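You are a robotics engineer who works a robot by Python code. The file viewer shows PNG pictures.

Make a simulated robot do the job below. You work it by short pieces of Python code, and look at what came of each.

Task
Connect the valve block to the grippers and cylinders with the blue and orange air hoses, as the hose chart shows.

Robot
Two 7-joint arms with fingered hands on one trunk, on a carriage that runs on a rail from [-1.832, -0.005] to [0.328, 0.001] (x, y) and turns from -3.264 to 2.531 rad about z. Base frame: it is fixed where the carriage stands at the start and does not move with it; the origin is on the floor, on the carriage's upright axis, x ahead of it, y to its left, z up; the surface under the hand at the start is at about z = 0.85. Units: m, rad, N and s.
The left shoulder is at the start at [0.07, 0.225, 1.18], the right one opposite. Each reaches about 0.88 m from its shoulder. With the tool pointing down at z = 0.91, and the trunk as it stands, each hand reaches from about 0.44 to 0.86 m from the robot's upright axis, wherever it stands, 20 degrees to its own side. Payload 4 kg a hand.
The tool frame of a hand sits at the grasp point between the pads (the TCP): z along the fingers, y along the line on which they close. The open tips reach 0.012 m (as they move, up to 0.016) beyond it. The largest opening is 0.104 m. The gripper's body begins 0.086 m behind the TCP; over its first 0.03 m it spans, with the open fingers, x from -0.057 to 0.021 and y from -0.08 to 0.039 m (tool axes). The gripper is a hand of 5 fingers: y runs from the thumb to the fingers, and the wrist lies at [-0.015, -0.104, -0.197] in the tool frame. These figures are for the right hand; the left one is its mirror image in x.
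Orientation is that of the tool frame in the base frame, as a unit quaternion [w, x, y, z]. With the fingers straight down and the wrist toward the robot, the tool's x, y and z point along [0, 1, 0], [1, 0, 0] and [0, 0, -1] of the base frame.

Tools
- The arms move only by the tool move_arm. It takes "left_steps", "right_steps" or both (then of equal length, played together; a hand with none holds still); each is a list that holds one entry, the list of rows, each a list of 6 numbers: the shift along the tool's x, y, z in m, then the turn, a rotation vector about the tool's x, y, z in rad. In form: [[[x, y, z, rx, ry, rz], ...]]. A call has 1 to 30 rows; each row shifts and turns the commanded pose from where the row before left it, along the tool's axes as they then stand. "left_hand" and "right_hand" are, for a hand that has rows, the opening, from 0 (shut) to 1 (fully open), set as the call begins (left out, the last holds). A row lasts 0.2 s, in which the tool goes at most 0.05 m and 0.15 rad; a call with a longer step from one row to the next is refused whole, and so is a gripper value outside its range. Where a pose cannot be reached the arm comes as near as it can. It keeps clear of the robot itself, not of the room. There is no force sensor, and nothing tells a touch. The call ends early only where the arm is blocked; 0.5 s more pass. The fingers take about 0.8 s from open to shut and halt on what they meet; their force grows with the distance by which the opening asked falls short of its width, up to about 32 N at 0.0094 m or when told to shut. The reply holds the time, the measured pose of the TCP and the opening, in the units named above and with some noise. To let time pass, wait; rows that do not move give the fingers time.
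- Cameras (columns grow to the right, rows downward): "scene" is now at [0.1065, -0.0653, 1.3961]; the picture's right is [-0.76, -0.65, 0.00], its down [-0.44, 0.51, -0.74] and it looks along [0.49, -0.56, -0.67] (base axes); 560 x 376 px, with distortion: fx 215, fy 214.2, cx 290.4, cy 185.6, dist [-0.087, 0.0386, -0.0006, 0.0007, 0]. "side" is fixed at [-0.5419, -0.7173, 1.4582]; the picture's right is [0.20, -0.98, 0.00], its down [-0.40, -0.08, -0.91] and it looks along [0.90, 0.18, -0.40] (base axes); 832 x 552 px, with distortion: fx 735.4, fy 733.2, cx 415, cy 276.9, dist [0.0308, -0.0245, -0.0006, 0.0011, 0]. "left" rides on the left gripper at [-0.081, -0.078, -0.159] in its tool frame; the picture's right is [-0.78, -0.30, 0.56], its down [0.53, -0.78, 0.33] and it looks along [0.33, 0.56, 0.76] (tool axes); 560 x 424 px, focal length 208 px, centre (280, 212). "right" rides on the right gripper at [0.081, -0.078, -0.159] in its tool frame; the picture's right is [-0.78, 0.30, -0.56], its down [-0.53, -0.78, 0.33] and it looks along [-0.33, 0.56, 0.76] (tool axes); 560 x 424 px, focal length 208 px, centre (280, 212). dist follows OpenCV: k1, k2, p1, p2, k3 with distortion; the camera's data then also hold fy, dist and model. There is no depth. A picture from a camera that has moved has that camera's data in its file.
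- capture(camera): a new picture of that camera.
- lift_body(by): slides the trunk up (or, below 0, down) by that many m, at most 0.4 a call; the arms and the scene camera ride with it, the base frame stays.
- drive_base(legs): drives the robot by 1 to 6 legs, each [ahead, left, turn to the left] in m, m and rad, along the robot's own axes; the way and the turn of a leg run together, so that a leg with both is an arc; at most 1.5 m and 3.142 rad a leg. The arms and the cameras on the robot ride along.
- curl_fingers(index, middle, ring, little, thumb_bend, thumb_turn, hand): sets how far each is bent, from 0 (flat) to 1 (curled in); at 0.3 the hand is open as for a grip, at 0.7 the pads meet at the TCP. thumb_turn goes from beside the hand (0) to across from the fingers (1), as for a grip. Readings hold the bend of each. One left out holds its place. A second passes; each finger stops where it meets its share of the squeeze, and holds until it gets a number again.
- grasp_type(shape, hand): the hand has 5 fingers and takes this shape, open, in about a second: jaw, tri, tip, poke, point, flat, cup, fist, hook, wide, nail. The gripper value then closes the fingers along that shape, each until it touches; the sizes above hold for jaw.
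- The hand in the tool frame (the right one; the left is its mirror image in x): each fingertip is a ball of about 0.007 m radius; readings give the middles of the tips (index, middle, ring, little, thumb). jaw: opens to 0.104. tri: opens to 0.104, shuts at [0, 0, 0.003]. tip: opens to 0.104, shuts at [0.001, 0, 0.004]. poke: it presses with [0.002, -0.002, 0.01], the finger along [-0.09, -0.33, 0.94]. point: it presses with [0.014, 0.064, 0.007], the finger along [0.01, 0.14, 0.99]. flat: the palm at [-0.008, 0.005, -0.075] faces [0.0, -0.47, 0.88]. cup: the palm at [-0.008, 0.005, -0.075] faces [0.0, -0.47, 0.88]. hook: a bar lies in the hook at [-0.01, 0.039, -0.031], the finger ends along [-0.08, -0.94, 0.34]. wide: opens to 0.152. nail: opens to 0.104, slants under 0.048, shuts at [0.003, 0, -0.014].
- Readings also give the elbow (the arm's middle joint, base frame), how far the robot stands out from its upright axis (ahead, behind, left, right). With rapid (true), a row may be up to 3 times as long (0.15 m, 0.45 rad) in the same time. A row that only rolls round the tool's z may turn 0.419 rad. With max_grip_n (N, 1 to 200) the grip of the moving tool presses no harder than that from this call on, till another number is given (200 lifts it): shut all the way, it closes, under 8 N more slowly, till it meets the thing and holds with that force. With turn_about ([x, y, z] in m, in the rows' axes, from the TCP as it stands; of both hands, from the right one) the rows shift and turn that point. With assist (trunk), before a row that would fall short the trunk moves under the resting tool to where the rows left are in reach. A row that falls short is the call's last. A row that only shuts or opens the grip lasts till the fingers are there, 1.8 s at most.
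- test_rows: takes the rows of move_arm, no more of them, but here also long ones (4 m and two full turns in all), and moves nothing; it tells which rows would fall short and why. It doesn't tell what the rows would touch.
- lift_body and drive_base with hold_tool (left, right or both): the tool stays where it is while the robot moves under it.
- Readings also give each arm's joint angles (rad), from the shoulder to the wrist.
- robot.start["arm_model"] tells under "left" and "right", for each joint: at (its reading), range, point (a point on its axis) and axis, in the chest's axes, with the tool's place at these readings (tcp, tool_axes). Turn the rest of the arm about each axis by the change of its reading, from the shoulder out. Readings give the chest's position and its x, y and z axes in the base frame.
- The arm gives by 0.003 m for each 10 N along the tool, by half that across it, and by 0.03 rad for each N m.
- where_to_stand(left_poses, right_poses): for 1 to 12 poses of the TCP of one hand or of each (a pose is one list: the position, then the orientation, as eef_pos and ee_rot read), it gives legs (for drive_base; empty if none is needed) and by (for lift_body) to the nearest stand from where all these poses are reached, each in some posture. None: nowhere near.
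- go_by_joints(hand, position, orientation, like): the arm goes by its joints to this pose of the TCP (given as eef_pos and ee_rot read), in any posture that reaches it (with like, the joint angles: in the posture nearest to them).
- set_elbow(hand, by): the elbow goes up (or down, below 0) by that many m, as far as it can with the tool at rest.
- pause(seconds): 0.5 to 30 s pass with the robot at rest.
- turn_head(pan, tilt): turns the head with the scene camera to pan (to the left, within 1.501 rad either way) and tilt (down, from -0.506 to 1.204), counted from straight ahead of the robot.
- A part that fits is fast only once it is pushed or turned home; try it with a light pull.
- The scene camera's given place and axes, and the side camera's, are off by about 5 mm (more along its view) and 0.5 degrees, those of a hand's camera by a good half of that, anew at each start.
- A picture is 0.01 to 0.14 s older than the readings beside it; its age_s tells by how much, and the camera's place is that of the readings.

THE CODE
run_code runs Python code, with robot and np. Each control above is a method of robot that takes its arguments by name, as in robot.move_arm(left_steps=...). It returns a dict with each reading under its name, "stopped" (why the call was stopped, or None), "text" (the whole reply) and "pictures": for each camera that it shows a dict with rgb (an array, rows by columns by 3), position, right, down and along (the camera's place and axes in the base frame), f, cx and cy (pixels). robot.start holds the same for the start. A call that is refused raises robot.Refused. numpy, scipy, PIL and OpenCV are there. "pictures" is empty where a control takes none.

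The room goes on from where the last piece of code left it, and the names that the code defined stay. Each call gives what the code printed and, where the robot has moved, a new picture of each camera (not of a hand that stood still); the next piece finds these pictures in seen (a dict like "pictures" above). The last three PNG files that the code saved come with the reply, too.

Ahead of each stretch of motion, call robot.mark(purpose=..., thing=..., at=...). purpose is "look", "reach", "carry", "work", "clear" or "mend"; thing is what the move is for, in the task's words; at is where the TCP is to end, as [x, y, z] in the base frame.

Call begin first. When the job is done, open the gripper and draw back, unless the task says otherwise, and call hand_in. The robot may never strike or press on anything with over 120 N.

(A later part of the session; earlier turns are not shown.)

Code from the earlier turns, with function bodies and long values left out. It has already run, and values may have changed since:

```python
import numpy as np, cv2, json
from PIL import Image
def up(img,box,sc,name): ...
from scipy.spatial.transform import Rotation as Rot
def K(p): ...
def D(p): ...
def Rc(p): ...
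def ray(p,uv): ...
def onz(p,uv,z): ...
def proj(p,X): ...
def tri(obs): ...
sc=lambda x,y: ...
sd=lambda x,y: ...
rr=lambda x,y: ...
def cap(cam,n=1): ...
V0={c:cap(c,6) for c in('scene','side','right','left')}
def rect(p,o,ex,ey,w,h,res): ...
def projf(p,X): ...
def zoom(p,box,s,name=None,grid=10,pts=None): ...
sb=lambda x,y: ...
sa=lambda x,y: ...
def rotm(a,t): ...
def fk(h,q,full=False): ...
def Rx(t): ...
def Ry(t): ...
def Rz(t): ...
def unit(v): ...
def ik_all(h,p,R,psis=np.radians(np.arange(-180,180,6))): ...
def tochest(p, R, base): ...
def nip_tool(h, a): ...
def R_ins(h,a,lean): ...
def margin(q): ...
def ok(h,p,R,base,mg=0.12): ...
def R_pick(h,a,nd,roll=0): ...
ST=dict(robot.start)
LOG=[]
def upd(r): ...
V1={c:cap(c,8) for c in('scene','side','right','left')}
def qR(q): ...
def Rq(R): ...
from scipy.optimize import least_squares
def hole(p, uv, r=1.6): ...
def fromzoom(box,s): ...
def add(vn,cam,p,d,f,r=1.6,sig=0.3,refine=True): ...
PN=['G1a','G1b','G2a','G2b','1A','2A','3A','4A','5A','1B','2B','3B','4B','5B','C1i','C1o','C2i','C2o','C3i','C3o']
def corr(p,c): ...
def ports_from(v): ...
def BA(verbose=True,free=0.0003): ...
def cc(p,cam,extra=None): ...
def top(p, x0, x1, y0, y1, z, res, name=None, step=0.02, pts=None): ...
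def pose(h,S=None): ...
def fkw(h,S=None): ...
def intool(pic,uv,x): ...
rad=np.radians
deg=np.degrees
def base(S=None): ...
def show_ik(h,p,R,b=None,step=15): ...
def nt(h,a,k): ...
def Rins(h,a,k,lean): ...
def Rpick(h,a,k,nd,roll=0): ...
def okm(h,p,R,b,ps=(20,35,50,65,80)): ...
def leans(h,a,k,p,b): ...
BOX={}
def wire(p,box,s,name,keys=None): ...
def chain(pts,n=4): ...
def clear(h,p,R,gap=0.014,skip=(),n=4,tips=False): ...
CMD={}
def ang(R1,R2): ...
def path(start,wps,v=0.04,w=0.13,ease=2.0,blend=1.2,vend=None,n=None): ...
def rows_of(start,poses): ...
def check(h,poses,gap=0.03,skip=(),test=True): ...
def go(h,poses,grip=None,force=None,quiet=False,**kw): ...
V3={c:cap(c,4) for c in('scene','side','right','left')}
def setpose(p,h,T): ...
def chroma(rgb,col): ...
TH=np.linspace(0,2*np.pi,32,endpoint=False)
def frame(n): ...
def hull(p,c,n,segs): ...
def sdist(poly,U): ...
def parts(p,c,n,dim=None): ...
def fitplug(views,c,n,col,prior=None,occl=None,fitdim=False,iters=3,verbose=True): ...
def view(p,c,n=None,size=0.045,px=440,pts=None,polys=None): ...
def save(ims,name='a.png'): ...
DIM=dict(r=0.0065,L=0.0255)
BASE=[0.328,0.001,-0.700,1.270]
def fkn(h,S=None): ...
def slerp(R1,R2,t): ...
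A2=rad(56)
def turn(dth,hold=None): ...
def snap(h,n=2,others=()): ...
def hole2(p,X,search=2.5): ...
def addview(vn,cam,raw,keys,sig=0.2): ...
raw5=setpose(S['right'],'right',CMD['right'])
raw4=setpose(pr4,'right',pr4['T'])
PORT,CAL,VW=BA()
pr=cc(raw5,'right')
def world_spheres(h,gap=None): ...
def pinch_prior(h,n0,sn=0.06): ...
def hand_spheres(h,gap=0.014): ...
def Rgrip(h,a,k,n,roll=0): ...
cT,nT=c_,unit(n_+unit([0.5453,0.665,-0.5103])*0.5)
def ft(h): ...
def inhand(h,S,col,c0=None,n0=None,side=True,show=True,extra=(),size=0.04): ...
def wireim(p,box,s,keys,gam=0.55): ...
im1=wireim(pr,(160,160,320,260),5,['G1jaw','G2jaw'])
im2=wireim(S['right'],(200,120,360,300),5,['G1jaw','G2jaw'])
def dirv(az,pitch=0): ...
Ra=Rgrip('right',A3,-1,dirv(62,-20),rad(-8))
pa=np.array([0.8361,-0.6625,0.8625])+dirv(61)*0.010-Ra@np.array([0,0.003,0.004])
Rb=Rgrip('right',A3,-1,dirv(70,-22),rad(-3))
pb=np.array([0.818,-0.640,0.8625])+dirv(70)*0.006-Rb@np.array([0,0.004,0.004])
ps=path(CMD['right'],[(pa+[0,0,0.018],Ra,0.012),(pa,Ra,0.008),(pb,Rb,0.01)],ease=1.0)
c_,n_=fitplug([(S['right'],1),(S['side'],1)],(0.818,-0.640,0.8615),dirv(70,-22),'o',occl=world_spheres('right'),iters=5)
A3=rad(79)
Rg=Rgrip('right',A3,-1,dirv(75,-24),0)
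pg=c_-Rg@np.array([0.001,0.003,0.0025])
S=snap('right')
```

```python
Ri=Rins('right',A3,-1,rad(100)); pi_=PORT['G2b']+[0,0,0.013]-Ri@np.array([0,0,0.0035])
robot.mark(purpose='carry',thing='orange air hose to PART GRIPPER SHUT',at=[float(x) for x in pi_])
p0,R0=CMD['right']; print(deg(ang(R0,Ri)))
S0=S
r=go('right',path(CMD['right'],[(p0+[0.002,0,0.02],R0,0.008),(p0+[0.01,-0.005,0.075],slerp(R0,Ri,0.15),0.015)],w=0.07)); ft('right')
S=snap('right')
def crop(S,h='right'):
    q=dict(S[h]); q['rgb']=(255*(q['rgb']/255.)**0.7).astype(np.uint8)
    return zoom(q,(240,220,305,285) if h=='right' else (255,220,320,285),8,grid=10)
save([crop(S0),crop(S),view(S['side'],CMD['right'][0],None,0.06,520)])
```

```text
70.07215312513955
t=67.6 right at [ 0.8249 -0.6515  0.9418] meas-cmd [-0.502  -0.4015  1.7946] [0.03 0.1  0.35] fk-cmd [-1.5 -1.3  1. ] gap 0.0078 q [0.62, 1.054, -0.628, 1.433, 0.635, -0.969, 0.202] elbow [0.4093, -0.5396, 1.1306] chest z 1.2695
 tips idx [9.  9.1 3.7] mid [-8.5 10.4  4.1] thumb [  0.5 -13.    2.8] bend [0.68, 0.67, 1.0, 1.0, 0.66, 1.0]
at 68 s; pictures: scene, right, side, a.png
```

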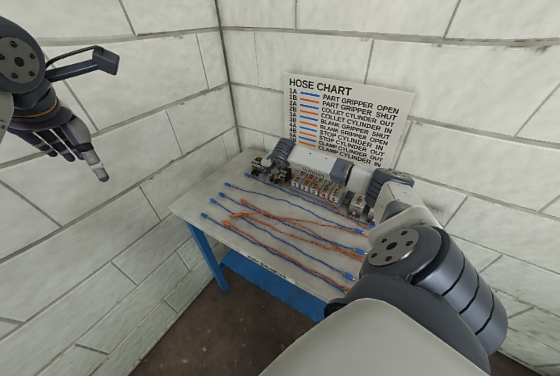

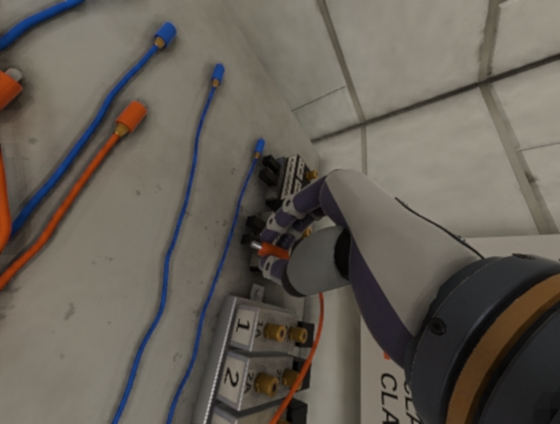

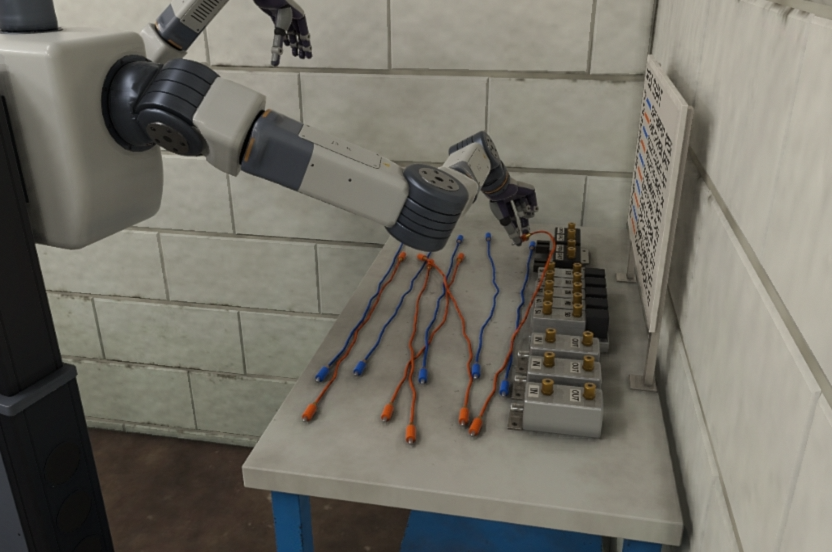

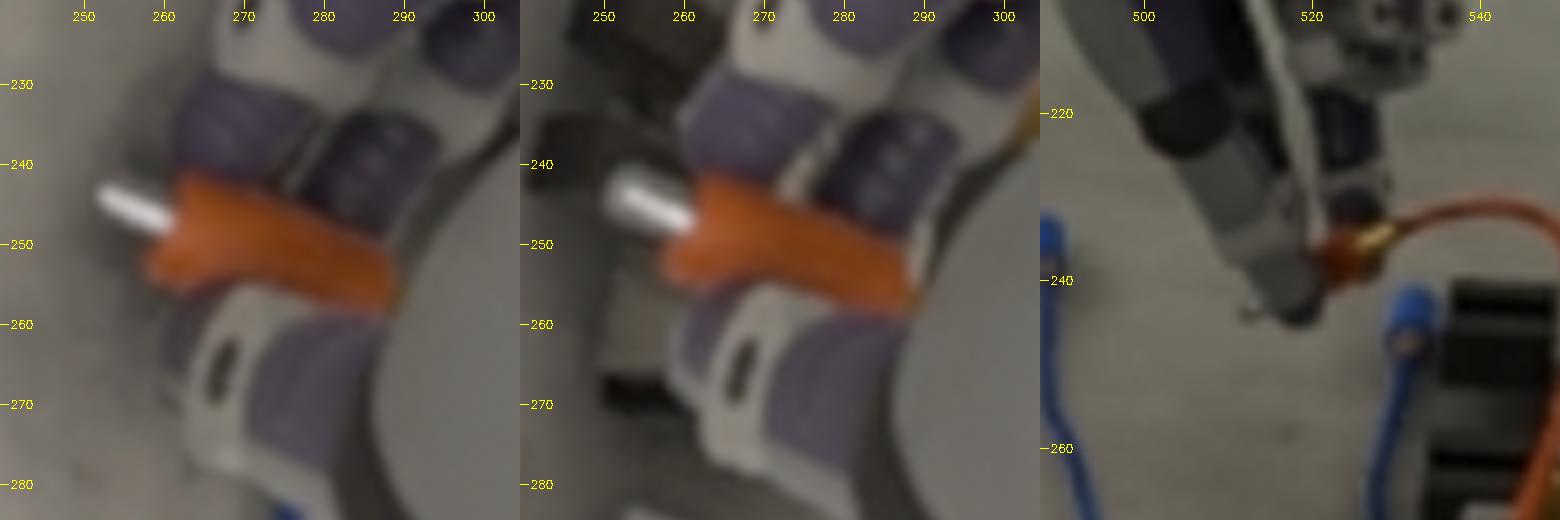

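```python
S0=S
hov=pi_+[0,0,0.022]
p0,R0=CMD['right']
ps=path(CMD['right'],[(np.array([0.835,-0.70,0.975]),slerp(R0,Ri,0.7),0.02),(hov+[0,0.008,0.012],Ri,0.02),(hov,Ri,0.012)],w=0.10)
check('right',ps,0.011)
r=go('right',ps); ft('right')
S=snap('right',3)
save([crop(S0),crop(S),view(S['side'],CMD['right'][0],None,0.05,520)])
```

```text
14 rows; clearance [((0.0224, 'G2b', 'index'), 13), ((0.0248, 'G2b', 'index'), 12), ((0.0311, 'G2b', 'index'), 11)]
every row is in reach
right fingertips at the last pose, as now bent (base frame): [[0.851, -0.75, 0.946], [0.852, -0.753, 0.964], [0.827, -0.691, 0.993], [0.824, -0.688, 1.006], [0.829, -0.754, 0.955]]
t=70.8 right at [ 0.8414 -0.7487  0.9556] meas-cmd [-0.5942  0.5914  0.4853] [ 0.07 -0.15  0.01] fk-cmd [-0.6 -0.5  0.9] gap 0.0078 q [0.513, 0.993, -0.745, 1.244, -0.571, -0.627, 0.391] elbow [0.4029, -0.5274, 1.1058] chest z 1.2704
 tips idx [9.  9.1 3.7] mid [-8.5 10.4  4.1] thumb [  0.5 -13.    2.8] bend [0.68, 0.68, 1.0, 1.0, 0.66, 1.0]
at 71 s; pictures: scene, right, side, a.png
```

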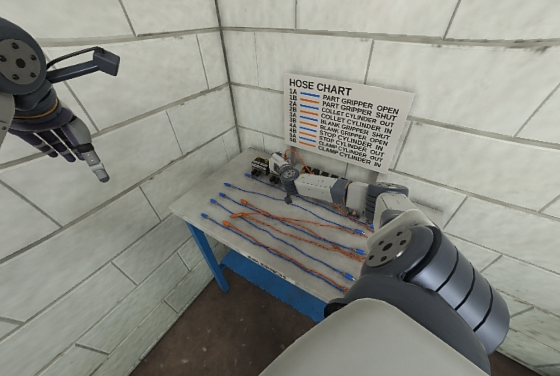

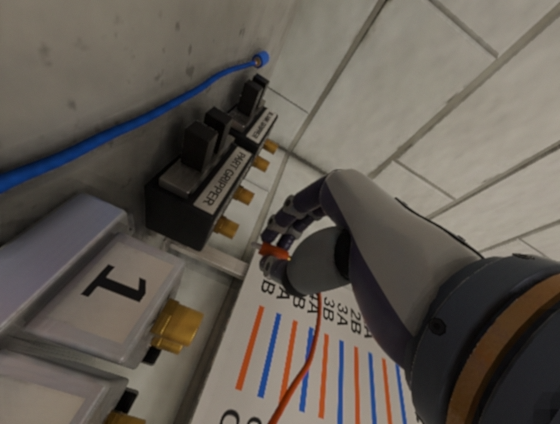

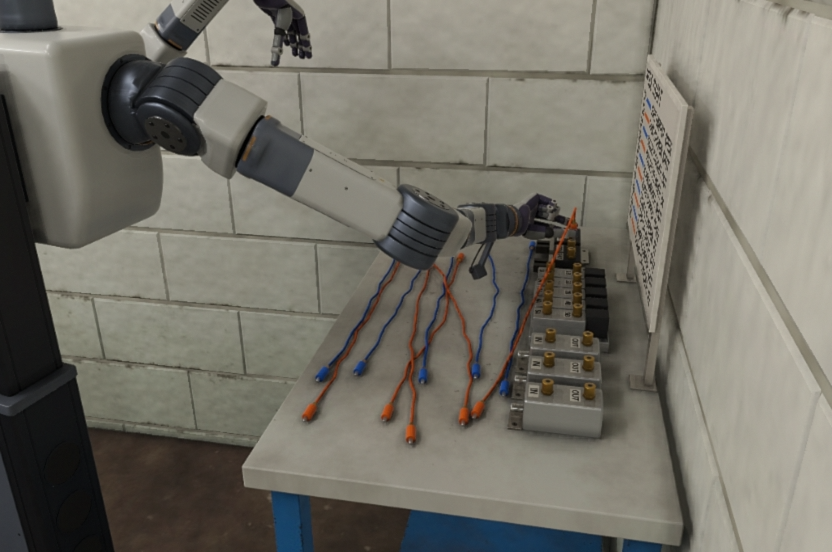

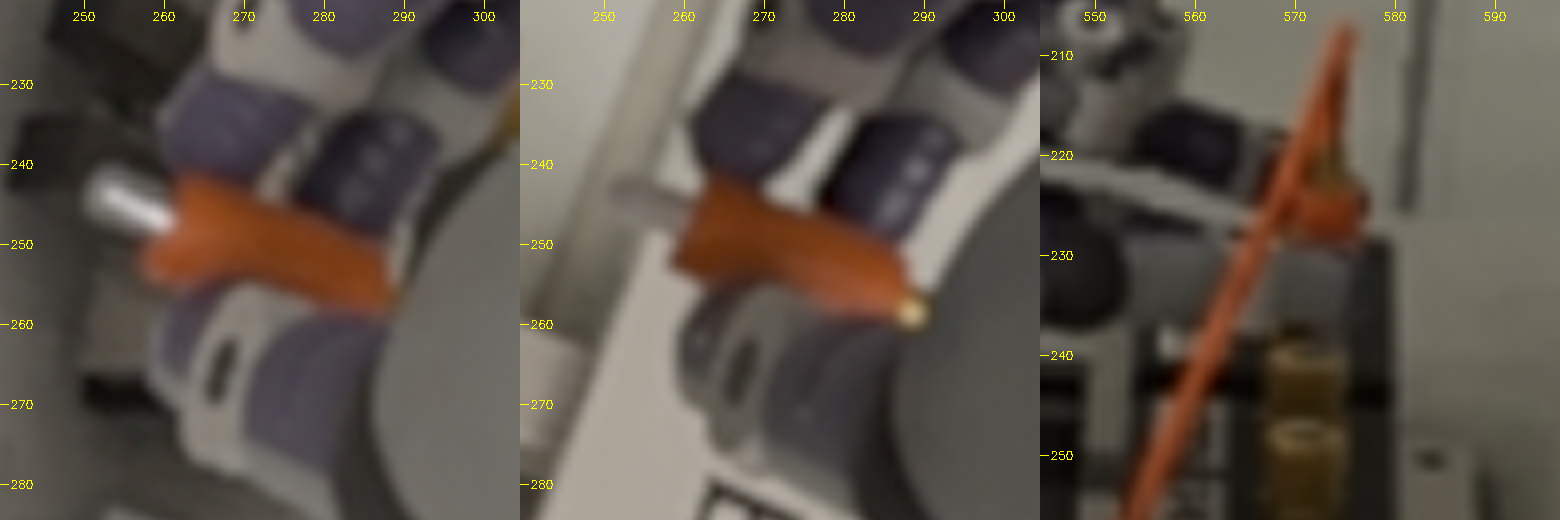

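```python
S=snap('right',6); S['side']=cc(cap('side',16),'side',VW['side'])
def gam(p,g=0.6):
    q=dict(p); q['rgb']=(255*(p['rgb']/255.)**g).astype(np.uint8); return q
def portpolys(p,k):
    X=PORT[k]; ring=lambda r,dz:projf(p,X+np.stack([np.cos(TH)*r,np.sin(TH)*r,0*TH+dz],1))
    return [ring(0.0075,0),ring(0.003,0),ring(0.0075,-0.012)]
p,R=CMD['right']; c0=p+R@np.array([0,-0.001,0.0033]); n0=R@unit([0.975,-0.08,0.19])
mid=PORT['G2b']+[0,0,0.018]
def v2(pic,polys,size=0.03,px=520,g=0.65): return view(gam(pic,g),mid,None,size,px,polys=polys)
def plugpolys(pic,c,n): return [v for k,v in parts(pic,c,n).items() if k!='hose']
top_=np.hstack([v2(S['right'],[],0.036,640),v2(S['side'],[],0.04,640)])
bot=np.hstack([v2(S[k],portpolys(S[k],'G2b')+plugpolys(S[k],c0,n0),s_,640) for k,s_ in(('right',.036),('side',.04))])
Image.fromarray(np.vstack([top_,bot])).save('a.png')
```

```text
at 71 s; pictures: a.png
```

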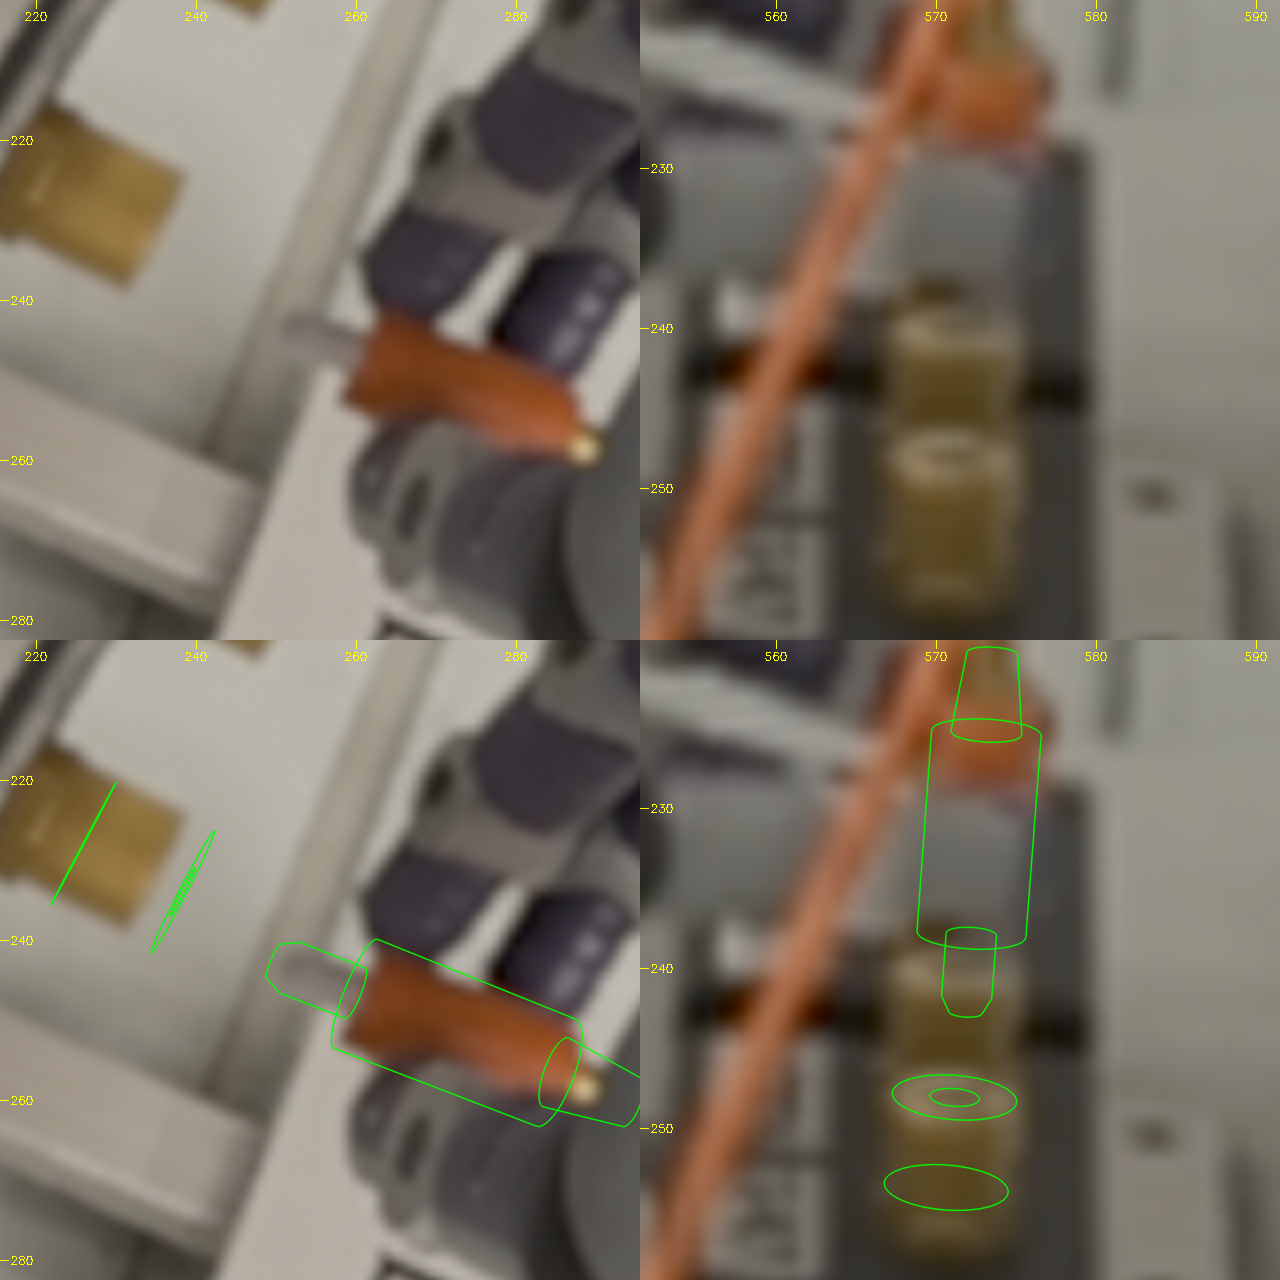

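```python
raw6=setpose(S['right'],'right',CMD['right'])
im1=zoom(gam(raw6,.7),(200,130,290,250),8,grid=10,pts=projf(S['right'],[PORT[k] for k in('G1a','G1b','G2a','G2b')]))
im2=zoom(gam(raw6,.7),(130,270,220,390),8,grid=10,pts=projf(S['right'],[PORT[k] for k in('1A','1B')]))
save([im1,im2],'a.png')
raw3=setpose(V3['right'],'right',LOG[[i for i,l in enumerate(LOG) if 'cmd' in l][0]]['cmd'][1])
zoom(gam(raw3,.7),(285,40,345,180),8,'b.png',grid=10,pts=projf(cc(raw3,'right'),[PORT[k] for k in('C2i','C2o','C3i','C3o')]))
```

```text
at 71 s; pictures: a.png, b.png
```

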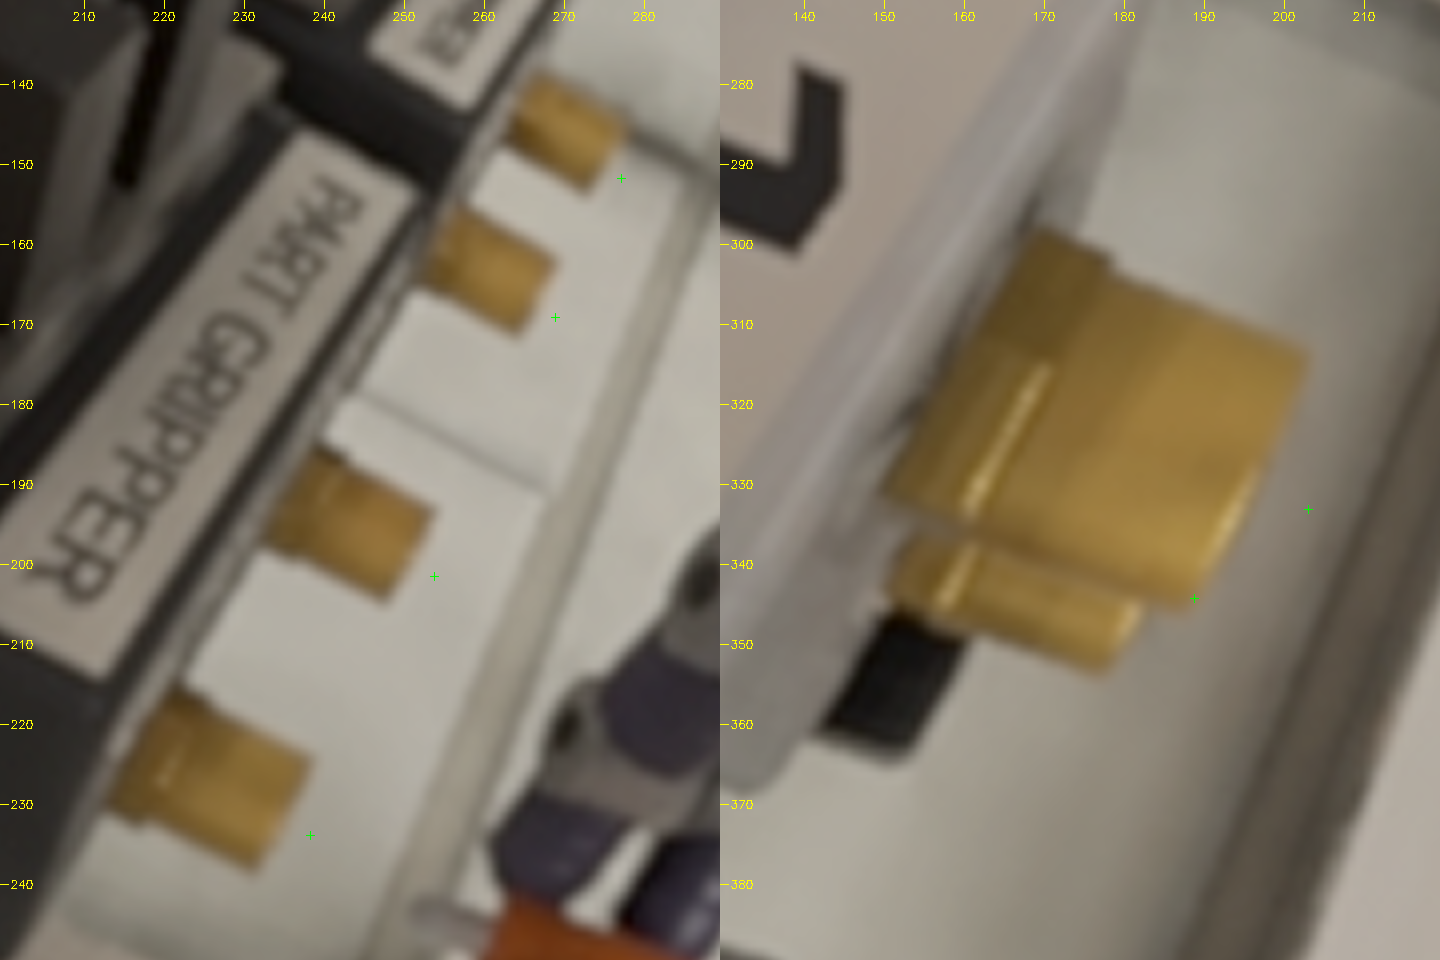

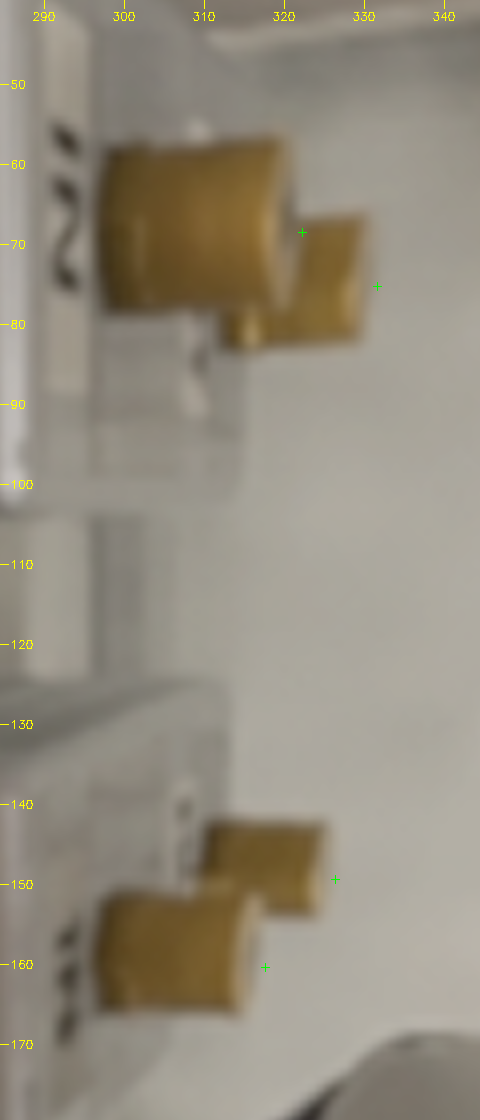

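```python
add('r6','right',raw6,{'G1a':(608.5,161),'G1b':(537.5,300),'G2a':(411.5,556.5),'G2b':(285,816.5)},fromzoom((200,130),8),sig=0.25,refine=False)
add('r6','right',raw6,{'1A':(528,483.5)},fromzoom((130,270),8),sig=0.5,refine=False)
add('r3','right',raw3,{'C2i':(285,222),'C2o':(362,277),'C3i':(250,955),'C3o':(321,869)},fromzoom((285,40),8),sig=0.3,refine=False)
PORT,CAL,VW=BA()
for k in PN: print(k,PORT[k])
S['right']=cc(raw6,'right',VW['r6']); side_raw=cap('side',16); S['side']=cc(side_raw,'side',VW['side'])
# bench height from a lying plug
c_,n_=fitplug([(cc(raw3,'right',VW['r3']),1),(cc(V1['side'],'side',VW['side']),1),(cc(V0['right'],'right',VW['r0']),.7),(cc(V1['right'],'right',VW['r1']),.7)],(0.3248,-0.6123,0.854),(-1,-.04,0),'o')
c_,n_=fitplug([(cc(raw4,'right',VW['r4']),1),(cc(raw5,'right',VW['r5']),1),(cc(V1['side'],'side',VW['side']),1),(cc(V1['left'],'left',VW['l1']),.7)],(1.004,-0.674,0.854),(1,0,0),'b')
```

```text
[ 0.7576 -0.7157  0.044   0.0489  0.0037  0.9193  0.9919 -0.7542  0.1049  0.0441  0.9172  0.4894 -0.7235  0.0751  0.0558  0.9174]
scene [ 0.0001  0.0003 -0.0014  0.0067 -0.0078 -0.0027]
side [-0.0004 -0.0017  0.0008 -0.0051  0.0048  0.0039]
left [ 0.0008  0.0017  0.004  -0.0049  0.0062 -0.    ]
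right [ 0.002   0.0027  0.005   0.0023 -0.0004 -0.0012]
l1 rms 0.09 max 0.26 [ 0.0001  0.0002  0.0002 -0.0007  0.0008 -0.    ]
r0 rms 0.27 max 0.75 [0.0002 0.     0.     0.0003 0.0005 0.0001]
r1 rms 0.39 max 1.21 [-0.0001  0.0004 -0.      0.0002 -0.0002  0.0014]
r3 rms 0.1 max 0.18 [-0.0001  0.0001 -0.0005  0.      0.0003  0.    ]
r4 rms 0.06 max 0.13 [ 0.0001 -0.0003  0.0003  0.     -0.0002 -0.0009]
r5 rms 0.11 max 0.25 [-0.0002 -0.0001  0.0003 -0.0001 -0.0005 -0.0005]
r6 rms 0.09 max 0.15 [ 0.0004  0.0002  0.     -0.     -0.0001 -0.0002]
s0 rms 0.47 max 0.9 [-0.      0.0003 -0.0002  0.0001 -0.0008  0.0011]
s1 rms 0.45 max 1.21 [ 0.     -0.0003  0.0002  0.0002  0.0003 -0.0013]
side rms 0.1 max 0.28 [-0.     -0.0001  0.     -0.0003  0.0003  0.0002]
sd [0.0008 0.0008 0.0001 0.0003 0.002  0.0009 0.0013 0.0009 0.0005 0.0004 0.0009 0.0007 0.0009 0.0002 0.0003 0.0009]
G1a [ 0.992  -0.753   0.9172]
G1b [ 0.948  -0.7532  0.9171]
G2a [ 0.8871 -0.7533  0.9172]
G2b [ 0.843  -0.7533  0.9172]
1A [ 0.7577 -0.7153  0.9194]
2A [ 0.7136 -0.7154  0.9193]
3A [ 0.6694 -0.7155  0.9195]
4A [ 0.6257 -0.7161  0.9191]
5A [ 0.5816 -0.7159  0.9193]
1B [ 0.7578 -0.7643  0.9192]
2B [ 0.7137 -0.7644  0.9194]
3B [ 0.6697 -0.7644  0.9195]
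4B [ 0.6255 -0.7646  0.9195]
5B [ 0.5823 -0.7649  0.9192]
C1i [ 0.4893 -0.724   0.9173]
C1o [ 0.4896 -0.7799  0.9174]
C2i [ 0.4143 -0.7242  0.9175]
C2o [ 0.4145 -0.7802  0.9175]
C3i [ 0.3392 -0.7249  0.9174]
C3o [ 0.3394 -0.7803  0.9174]
plug [ 0.3236 -0.6127  0.8544] [-0.9982 -0.0595 -0.0108] az -176.6 sd mm [0.13 0.12 0.14] deg [0.7 0.9] rms 0.11 
plug [ 1.0022 -0.6718  0.8577] [ 0.9344 -0.1538 -0.3214] az -9.3 sd mm [0.53 0.25 0.53] deg [0.7 1.1] rms 0.12
at 71 s; pictures: none, as the robot has not moved
```

```python
ZT=0.848
for k,b in list(BOX.items()):
    if k not in('chart','wallX','wallY'): BOX[k]=b[:4]+(b[4]-0.0023,b[5]-0.0023)
def fitpts(h,obs,c0,n0,lines=(),sig_pinch=0.0012,sn=0.08,verbose=True):
    """obs: (pic,s,uv,sigma): point s m along the axis seen at uv (None in u or v = unused)"""
    p,R=CMD[h]; f=np.array(ST[h+'_fingertips']); ym=((f[0,1]+f[1,1])/2+f[4,1])/2+0.0008
    a,b=frame(n0)
    def un(x): return c0+x[:3]*1e-3,unit(n0+a*x[3]*.05+b*x[4]*.05)
    def res(x):
        c,n=un(x); o=[]
        for pic,s,uv,sg in obs:
            e=projf(pic,c+n*s)[0]
            o+=[(e[i]-uv[i])/sg for i in(0,1) if uv[i] is not None]
        for pic,uv,sg in lines: o.append(sdist(parts(pic,c,n)['body'],np.array([uv],float))[0]/sg)
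        hc,hn=R.T@(c-p),R.T@n
        o+=[(hc[1]-ym)/sig_pinch,(hc[2]-0.0035)/0.002]+list((n-n0)/sn); return np.array(o)
    s=least_squares(res,np.zeros(5),diff_step=None,jac=lambda x:np.stack([(res(x+e*.02)-res(x-e*.02))/.04 for e in np.eye(5)],1)); c,n=un(s.x)
    if verbose: print('c',c,'n',n,'in hand',(R.T@(c-p)*1e3).round(1),(R.T@n).round(3),'res',s.fun.round(1))
    return c,n
Lh=DIM['L']/2; LN=0.0095
obs=[(S['right'],Lh+LN,(250.6,243.3),.4),(S['right'],Lh,(260.55,247.0),.25),(S['side'],-Lh,(573.7,None),.25),(S['side'],-Lh,(None,224.5),.6),(S['side'],-Lh-0.008,(573.5,None),.3)]
c1,n1=fitpts('right',obs,c0,n0,lines=[(S['right'],(273.5,245.3),.3),(S['right'],(286.5,251.3),.4)])
print('tip',c1+n1*(Lh+LN),'port',PORT['G2b'])
c2,n2=fitplug([(S['right'],1)],c1,n1,'o',prior=lambda c,n:np.r_[(c-c1)/0.001,(n-n1)/0.05],occl=world_spheres('right',0.011)[13:26])
mid=PORT['G2b']+[0,0,0.02]
save([v2(S[k],portpolys(S[k],'G2b')+plugpolys(S[k],c1,n1),s_,700) for k,s_ in(('right',.036),('side',.045))])
```

```text
c [ 0.8407 -0.754   0.9563] n [-0.0124 -0.0356 -0.9993] in hand [-2.  -2.   4.1] [ 0.975 -0.018  0.223] res [ 0.5 -0.9 -0.7  0.9 -0.7 -1.4  0.8 -0.4 -0.4 -1.   0.3  0.8 -0.3 -0. ]
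tip [ 0.8405 -0.7548  0.9341] port [ 0.843  -0.7533  0.9172]
plug [ 0.8413 -0.7542  0.9575] [-0.0117 -0.0614 -0.998 ] az -100.8 sd mm [0.59 0.82 0.29] deg [2.4 1.8] rms 0.19
at 71 s; pictures: a.png
```

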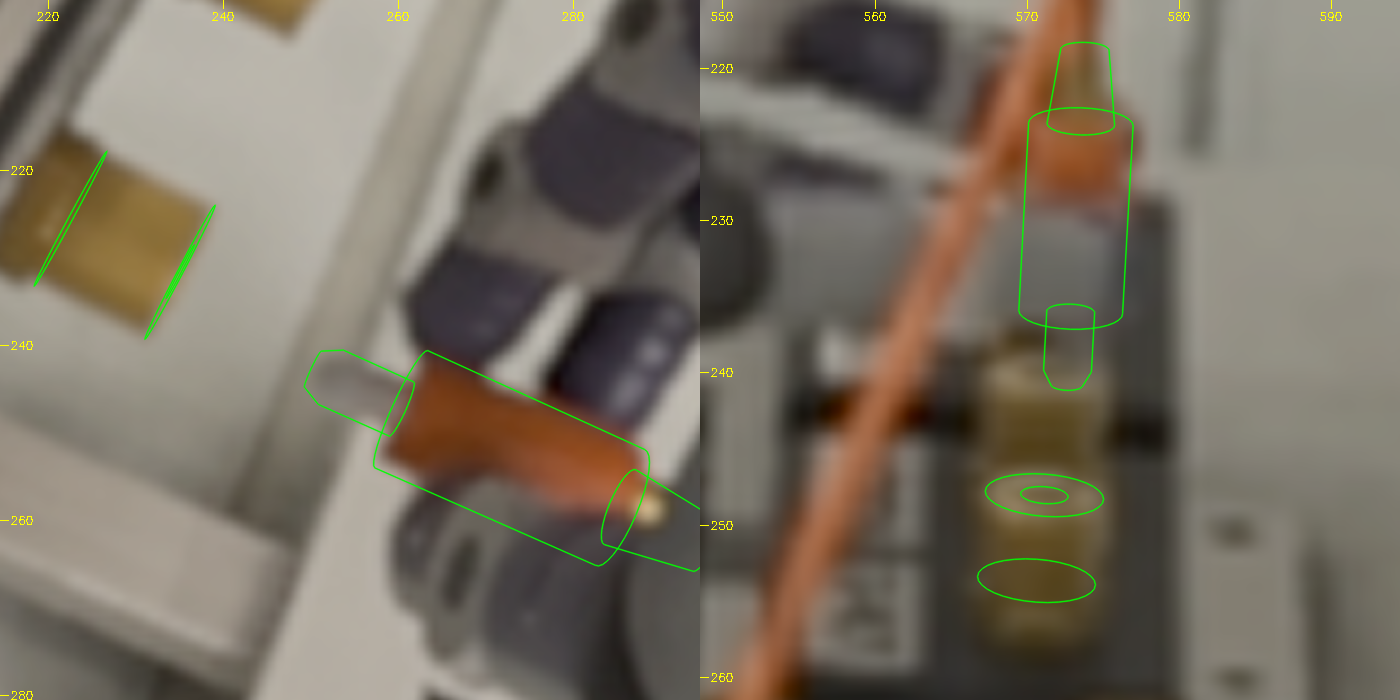

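```python
DIM=dict(r=0.0062,L=0.025); Lh=0.0125
def parts(p,c,n,dim=None):
    d=dim or DIM; L=d['L']/2
    return dict(body=hull(p,c,n,[(-L,d['r']),(L,d['r'])]),fer=hull(p,c,n,[(-L,.0040),(-L-.010,.0028)]),nip=hull(p,c,n,[(L,.0024),(L+.008,.0024),(L+.0095,.0016)]),hose=hull(p,c,n,[(-L-.008,.003),(-L-.03,.005)]))
HC=CMD['right'][1].T@(c1-CMD['right'][0]); HN=CMD['right'][1].T@n1
def align_R(R,hn,tgt=(0,0,-1.)):
    n=R@hn; ax=np.cross(n,tgt); s=np.linalg.norm(ax)
    return R if s<1e-9 else rotm(ax,np.arctan2(s,n@np.array(tgt)))@R
def pose_tip(R,hc,hn,X): return (np.array(X)-R@(hc+hn*(Lh+LN)),R)
Rv=align_R(CMD['right'][1],HN)
tgt=pose_tip(Rv,HC,HN,PORT['G2b']+[0,0,0.003])
r=go('right',path(CMD['right'],[(tgt[0]+[0,0,0.004],Rv,0.007),(tgt[0],Rv,0.005)],ease=1.0)); ft('right')
def look(h,k,hc,hn,n=5,name='a.png',sz=(.026,.035)):
    S=snap(h,n); S['side']=cc(cap('side',12),'side',VW['side'])
    p,R=CMD[h]; c=p+R@hc; nn=R@hn; m=PORT[k]+[0,0,0.008]
    a_=np.hstack([view(gam(S[q],.65),m,None,s_,560) for q,s_ in zip((h,'side'),sz)])
    b_=np.hstack([view(gam(S[q],.65),m,None,s_,560,polys=portpolys(S[q],k)+plugpolys(S[q],c,nn)) for q,s_ in zip((h,'side'),sz)])
    Image.fromarray(np.vstack([a_,b_])).save(name); return S
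S=look('right','G2b',HC,HN)
```

```text
t=72.0 right at [ 0.8424 -0.7479  0.9421] meas-cmd [-1.8842  0.7127  0.9725] [-0.61  0.16  0.02] fk-cmd [-0.2 -0.1  1. ] gap 0.0079 q [0.508, 0.965, -0.735, 1.206, -0.599, -0.602, 0.429] elbow [0.4099, -0.5241, 1.1] chest z 1.2704
 tips idx [9.  9.1 3.7] mid [-8.5 10.4  4.1] thumb [  0.5 -13.    2.8] bend [0.68, 0.68, 1.0, 1.0, 0.66, 1.0]
at 72 s; pictures: scene, right, side, a.png
```

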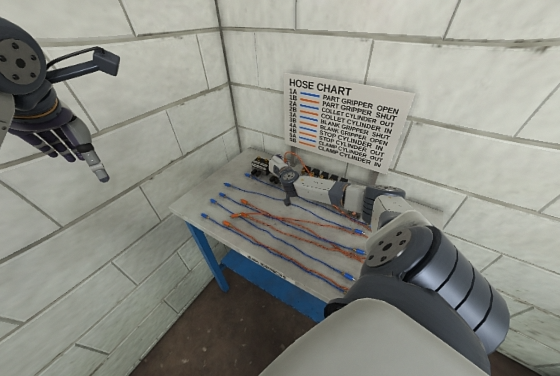

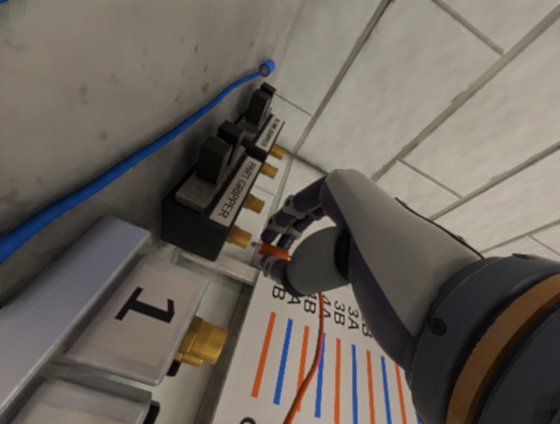

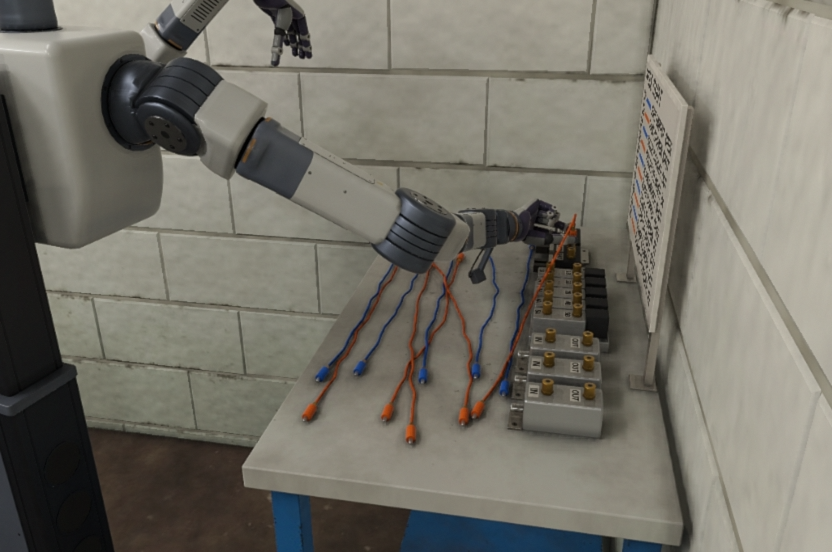

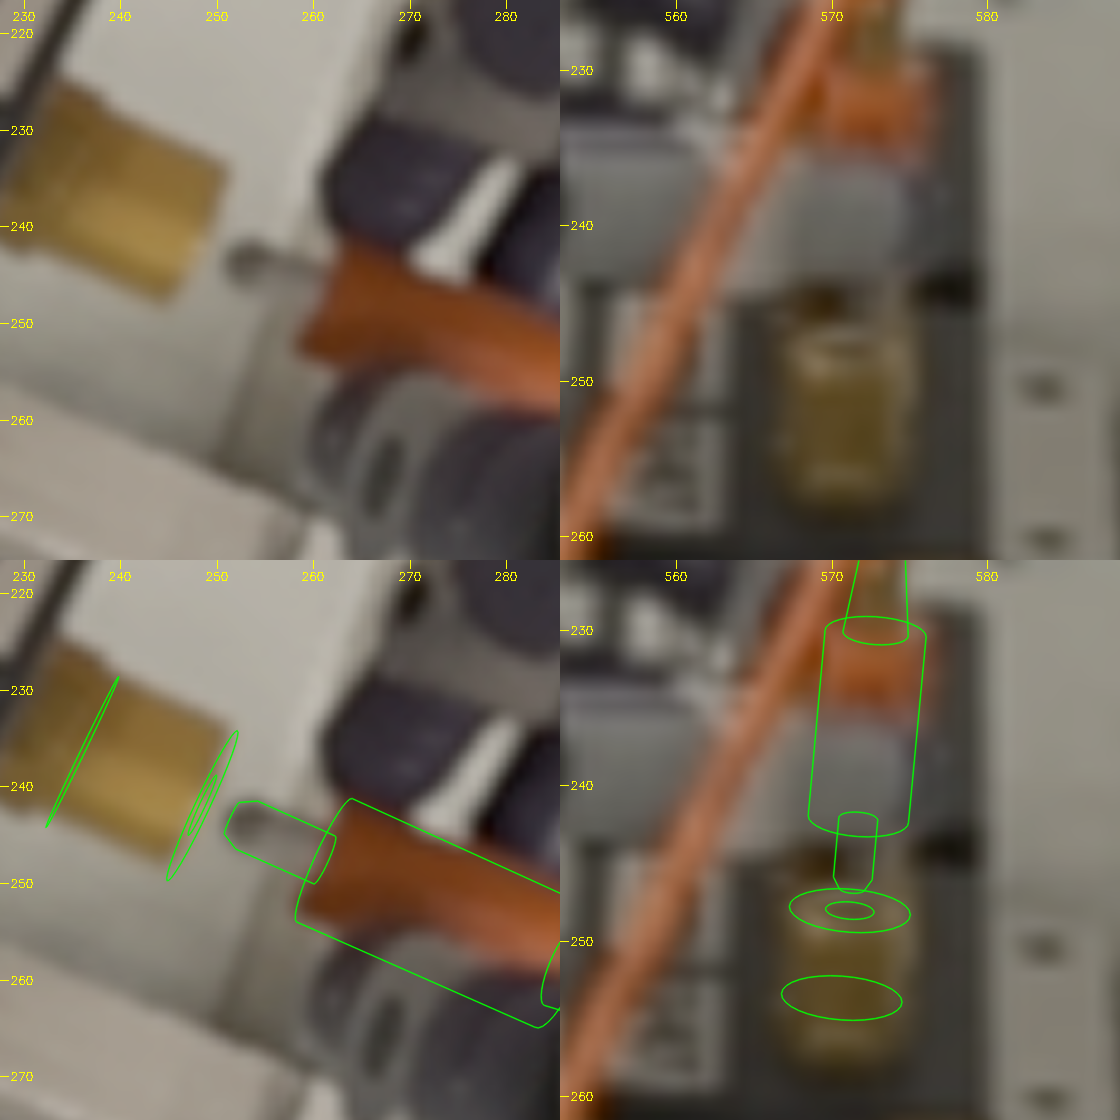

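```python
robot.mark(purpose='work',thing='press the orange hose plug into PART GRIPPER SHUT',at=[float(x) for x in CMD['right'][0]-[0,0,0.013]])
p0,R0=CMD['right']; p1=p0+[0.0005,0.001,-0.001]
r=go('right',[(p1,R0),(p1-[0,0,0.003],R0),(p1-[0,0,0.006],R0),(p1-[0,0,0.009],R0),(p1-[0,0,0.0115],R0)]); ft('right')
S=look('right','G2b',HC,HN)
```

```text
t=73.4 right at [ 0.8443 -0.7476  0.9347] meas-cmd [-0.4842  0.0127  6.0725] [-0.77 -0.03  0.05] fk-cmd [-0.7 -0.2  4.6] gap 0.0078 q [0.503, 0.941, -0.728, 1.173, -0.644, -0.592, 0.457] elbow [0.4119, -0.5194, 1.0904] chest z 1.2699
 tips idx [9.  9.1 3.7] mid [-9.2 10.8  3.9] thumb [ -0.4 -12.8   3.8] bend [0.69, 0.67, 1.0, 1.0, 0.66, 1.0]
at 73 s; pictures: scene, right, side, a.png
```

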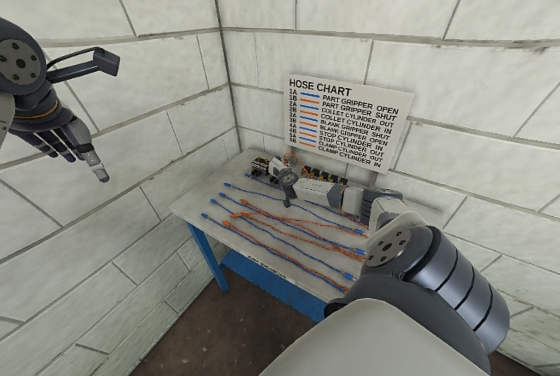

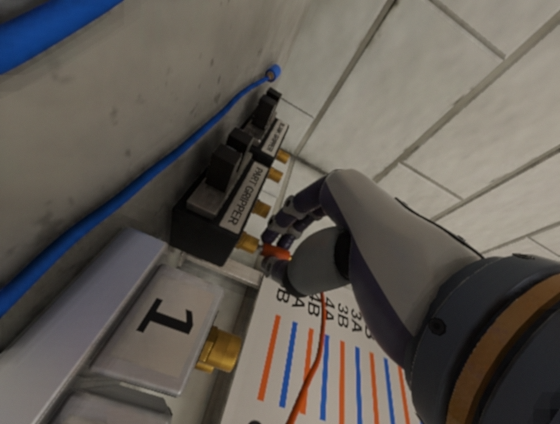

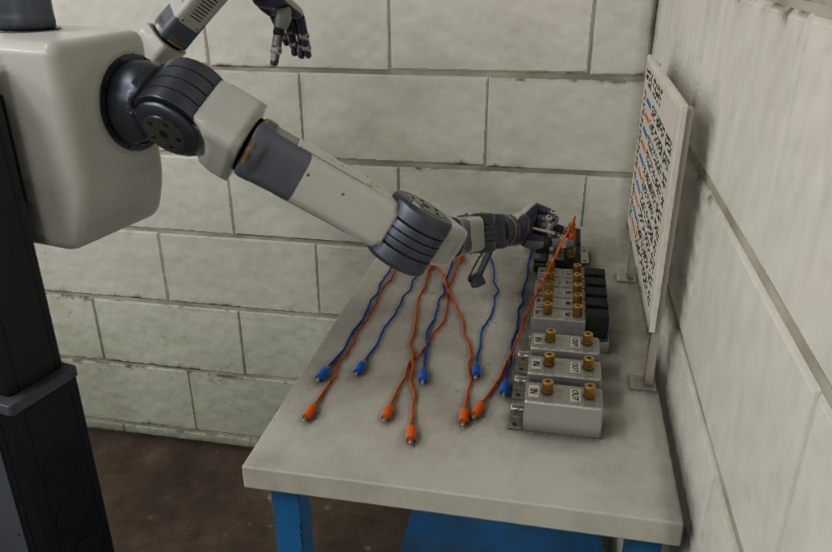

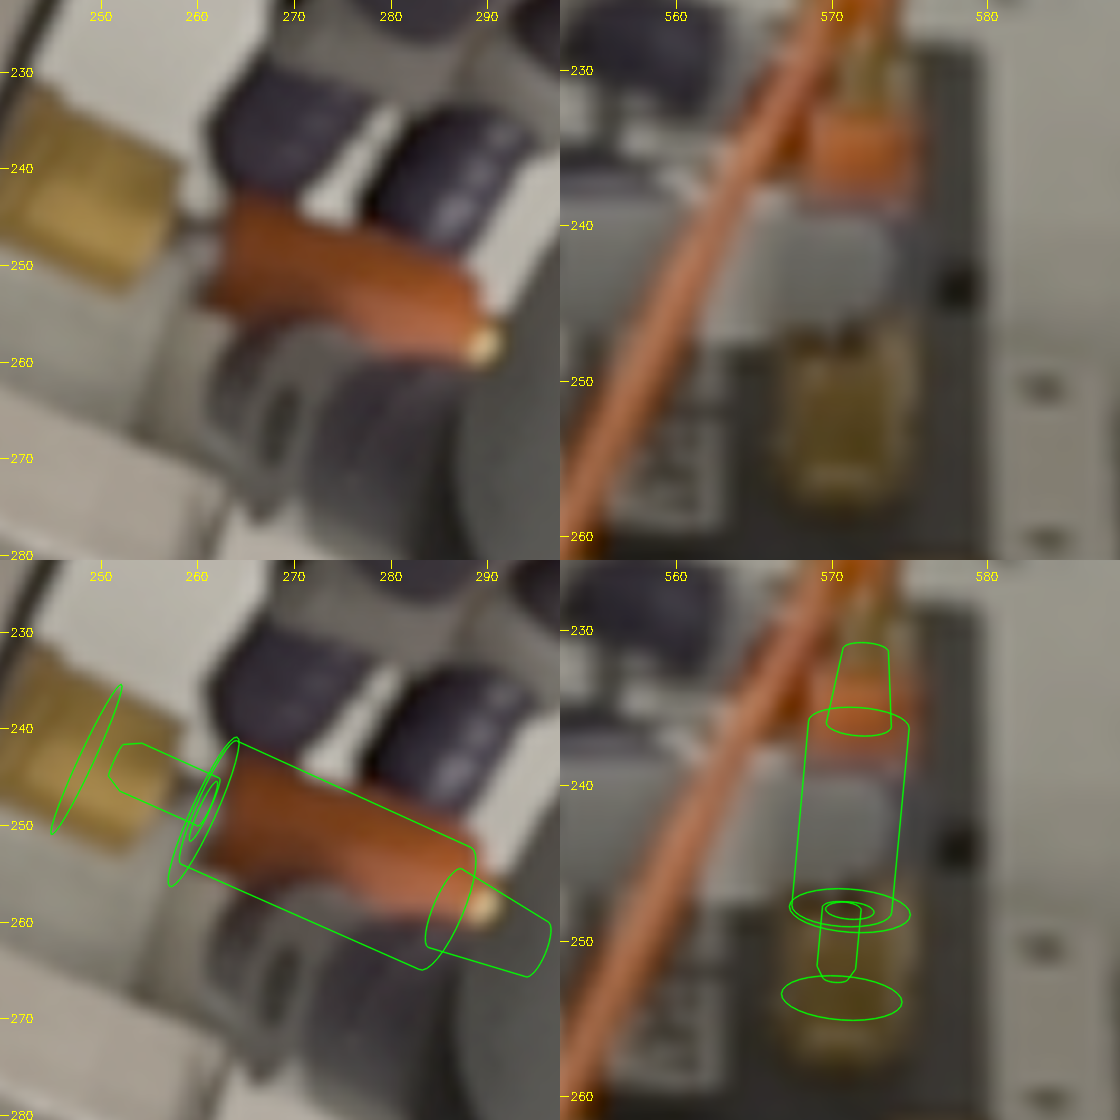

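```python
def dev(h,S=None):
    S=S or LOG[-1]; f_=fkn(h,S); c=S['cmd'][1]; return ((f_[0]-c[0])*1e3).round(1),deg(Rot.from_matrix(f_[1]@c[1].T).as_rotvec()).round(2)
for l in LOG[-4:]: print(dev('right',l),l['right_joint angles'])
print(LOG[-1]['text'][-400:])
p,R=CMD['right']; so=ik_all('right',*tochest(p,R,BASE),psis=rad(np.arange(20,90,0.25))); q=np.array(ST['right_joint angles']); b=min(so,key=lambda s:np.abs(s[0]-q).max()); print(q-b[0])
print(clear('right',p,R,0.008,skip=('G2b',)))
```

```text
(array([-0.3,  0.1,  1.5]), array([0.05, 0.03, 0.3 ])) [0.62, 1.054, -0.628, 1.433, 0.635, -0.969, 0.202]
(array([-0.1,  0.1,  0.5]), array([ 0.04, -0.05, -0.03])) [0.513, 0.993, -0.745, 1.244, -0.571, -0.627, 0.391]
(array([0.3, 0.5, 0.6]), array([-0.46,  0.05,  0.06])) [0.508, 0.965, -0.735, 1.206, -0.599, -0.602, 0.429]
(array([ 0.4, -0.9,  3.5]), array([-0.65,  0.01, -0.04])) [0.503, 0.941, -0.728, 1.173, -0.644, -0.592, 0.457]
57]
right_elbow: [0.4119, -0.5194, 1.0904]
right joints allow a turn about the tool's z of: [1.396, -2.094]
trunk travel left (down, up): [-0.765, 0.175]
robot x, y, heading: [0.3257, -0.0002, -0.198]
stands out: [0.694, 2.357, 0.286, 0.65]
chest position: [0.3267, 0.0021, 1.2699]
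chest axes: [[0.9804, -0.197, 0.0009], [0.197, 0.9804, -0.001], [-0.0007, 0.0012, 1.0]]
head pan, tilt: [-0.85, 0.723]
[ 0.0031  0.0024 -0.0023  0.0027 -0.0051 -0.0054 -0.0031]
[(0.0148, 'table', 'cam'), (0.0155, 'G2a', 'index'), (0.0174, 'G2', 'index'), (0.0352, '1A', 'thumb')]
at 73 s; pictures: none, as the robot has not moved
```

```python
p1,R0=CMD['right']
r=go('right',[(p1,R0),(p1-[0,0,0.0015],R0),(p1-[0,0,0.003],R0)],grip=0.0,force=15); ft('right'); print(dev('right'))
S=look('right','G2b',HC,HN)
```

```text
t=74.5 right at [ 0.8447 -0.7462  0.9319] meas-cmd [-0.0842  1.4127  6.2725] [-0.67 -0.44  0.18] fk-cmd [-0.3  1.3  6.5] gap 0.0055 q [0.499, 0.937, -0.723, 1.171, -0.654, -0.588, 0.469] elbow [0.4112, -0.5172, 1.0914] chest z 1.2699
 tips idx [7.9 9.3 3.8] mid [-7.9 10.2  3.9] thumb [ -2.6 -12.4   2.5] bend [0.68, 0.67, 1.0, 1.0, 0.66, 1.0]
(array([1. , 0.3, 4.9]), array([-0.36, -0.34,  0.1 ]))
at 75 s; pictures: scene, side, a.png
```

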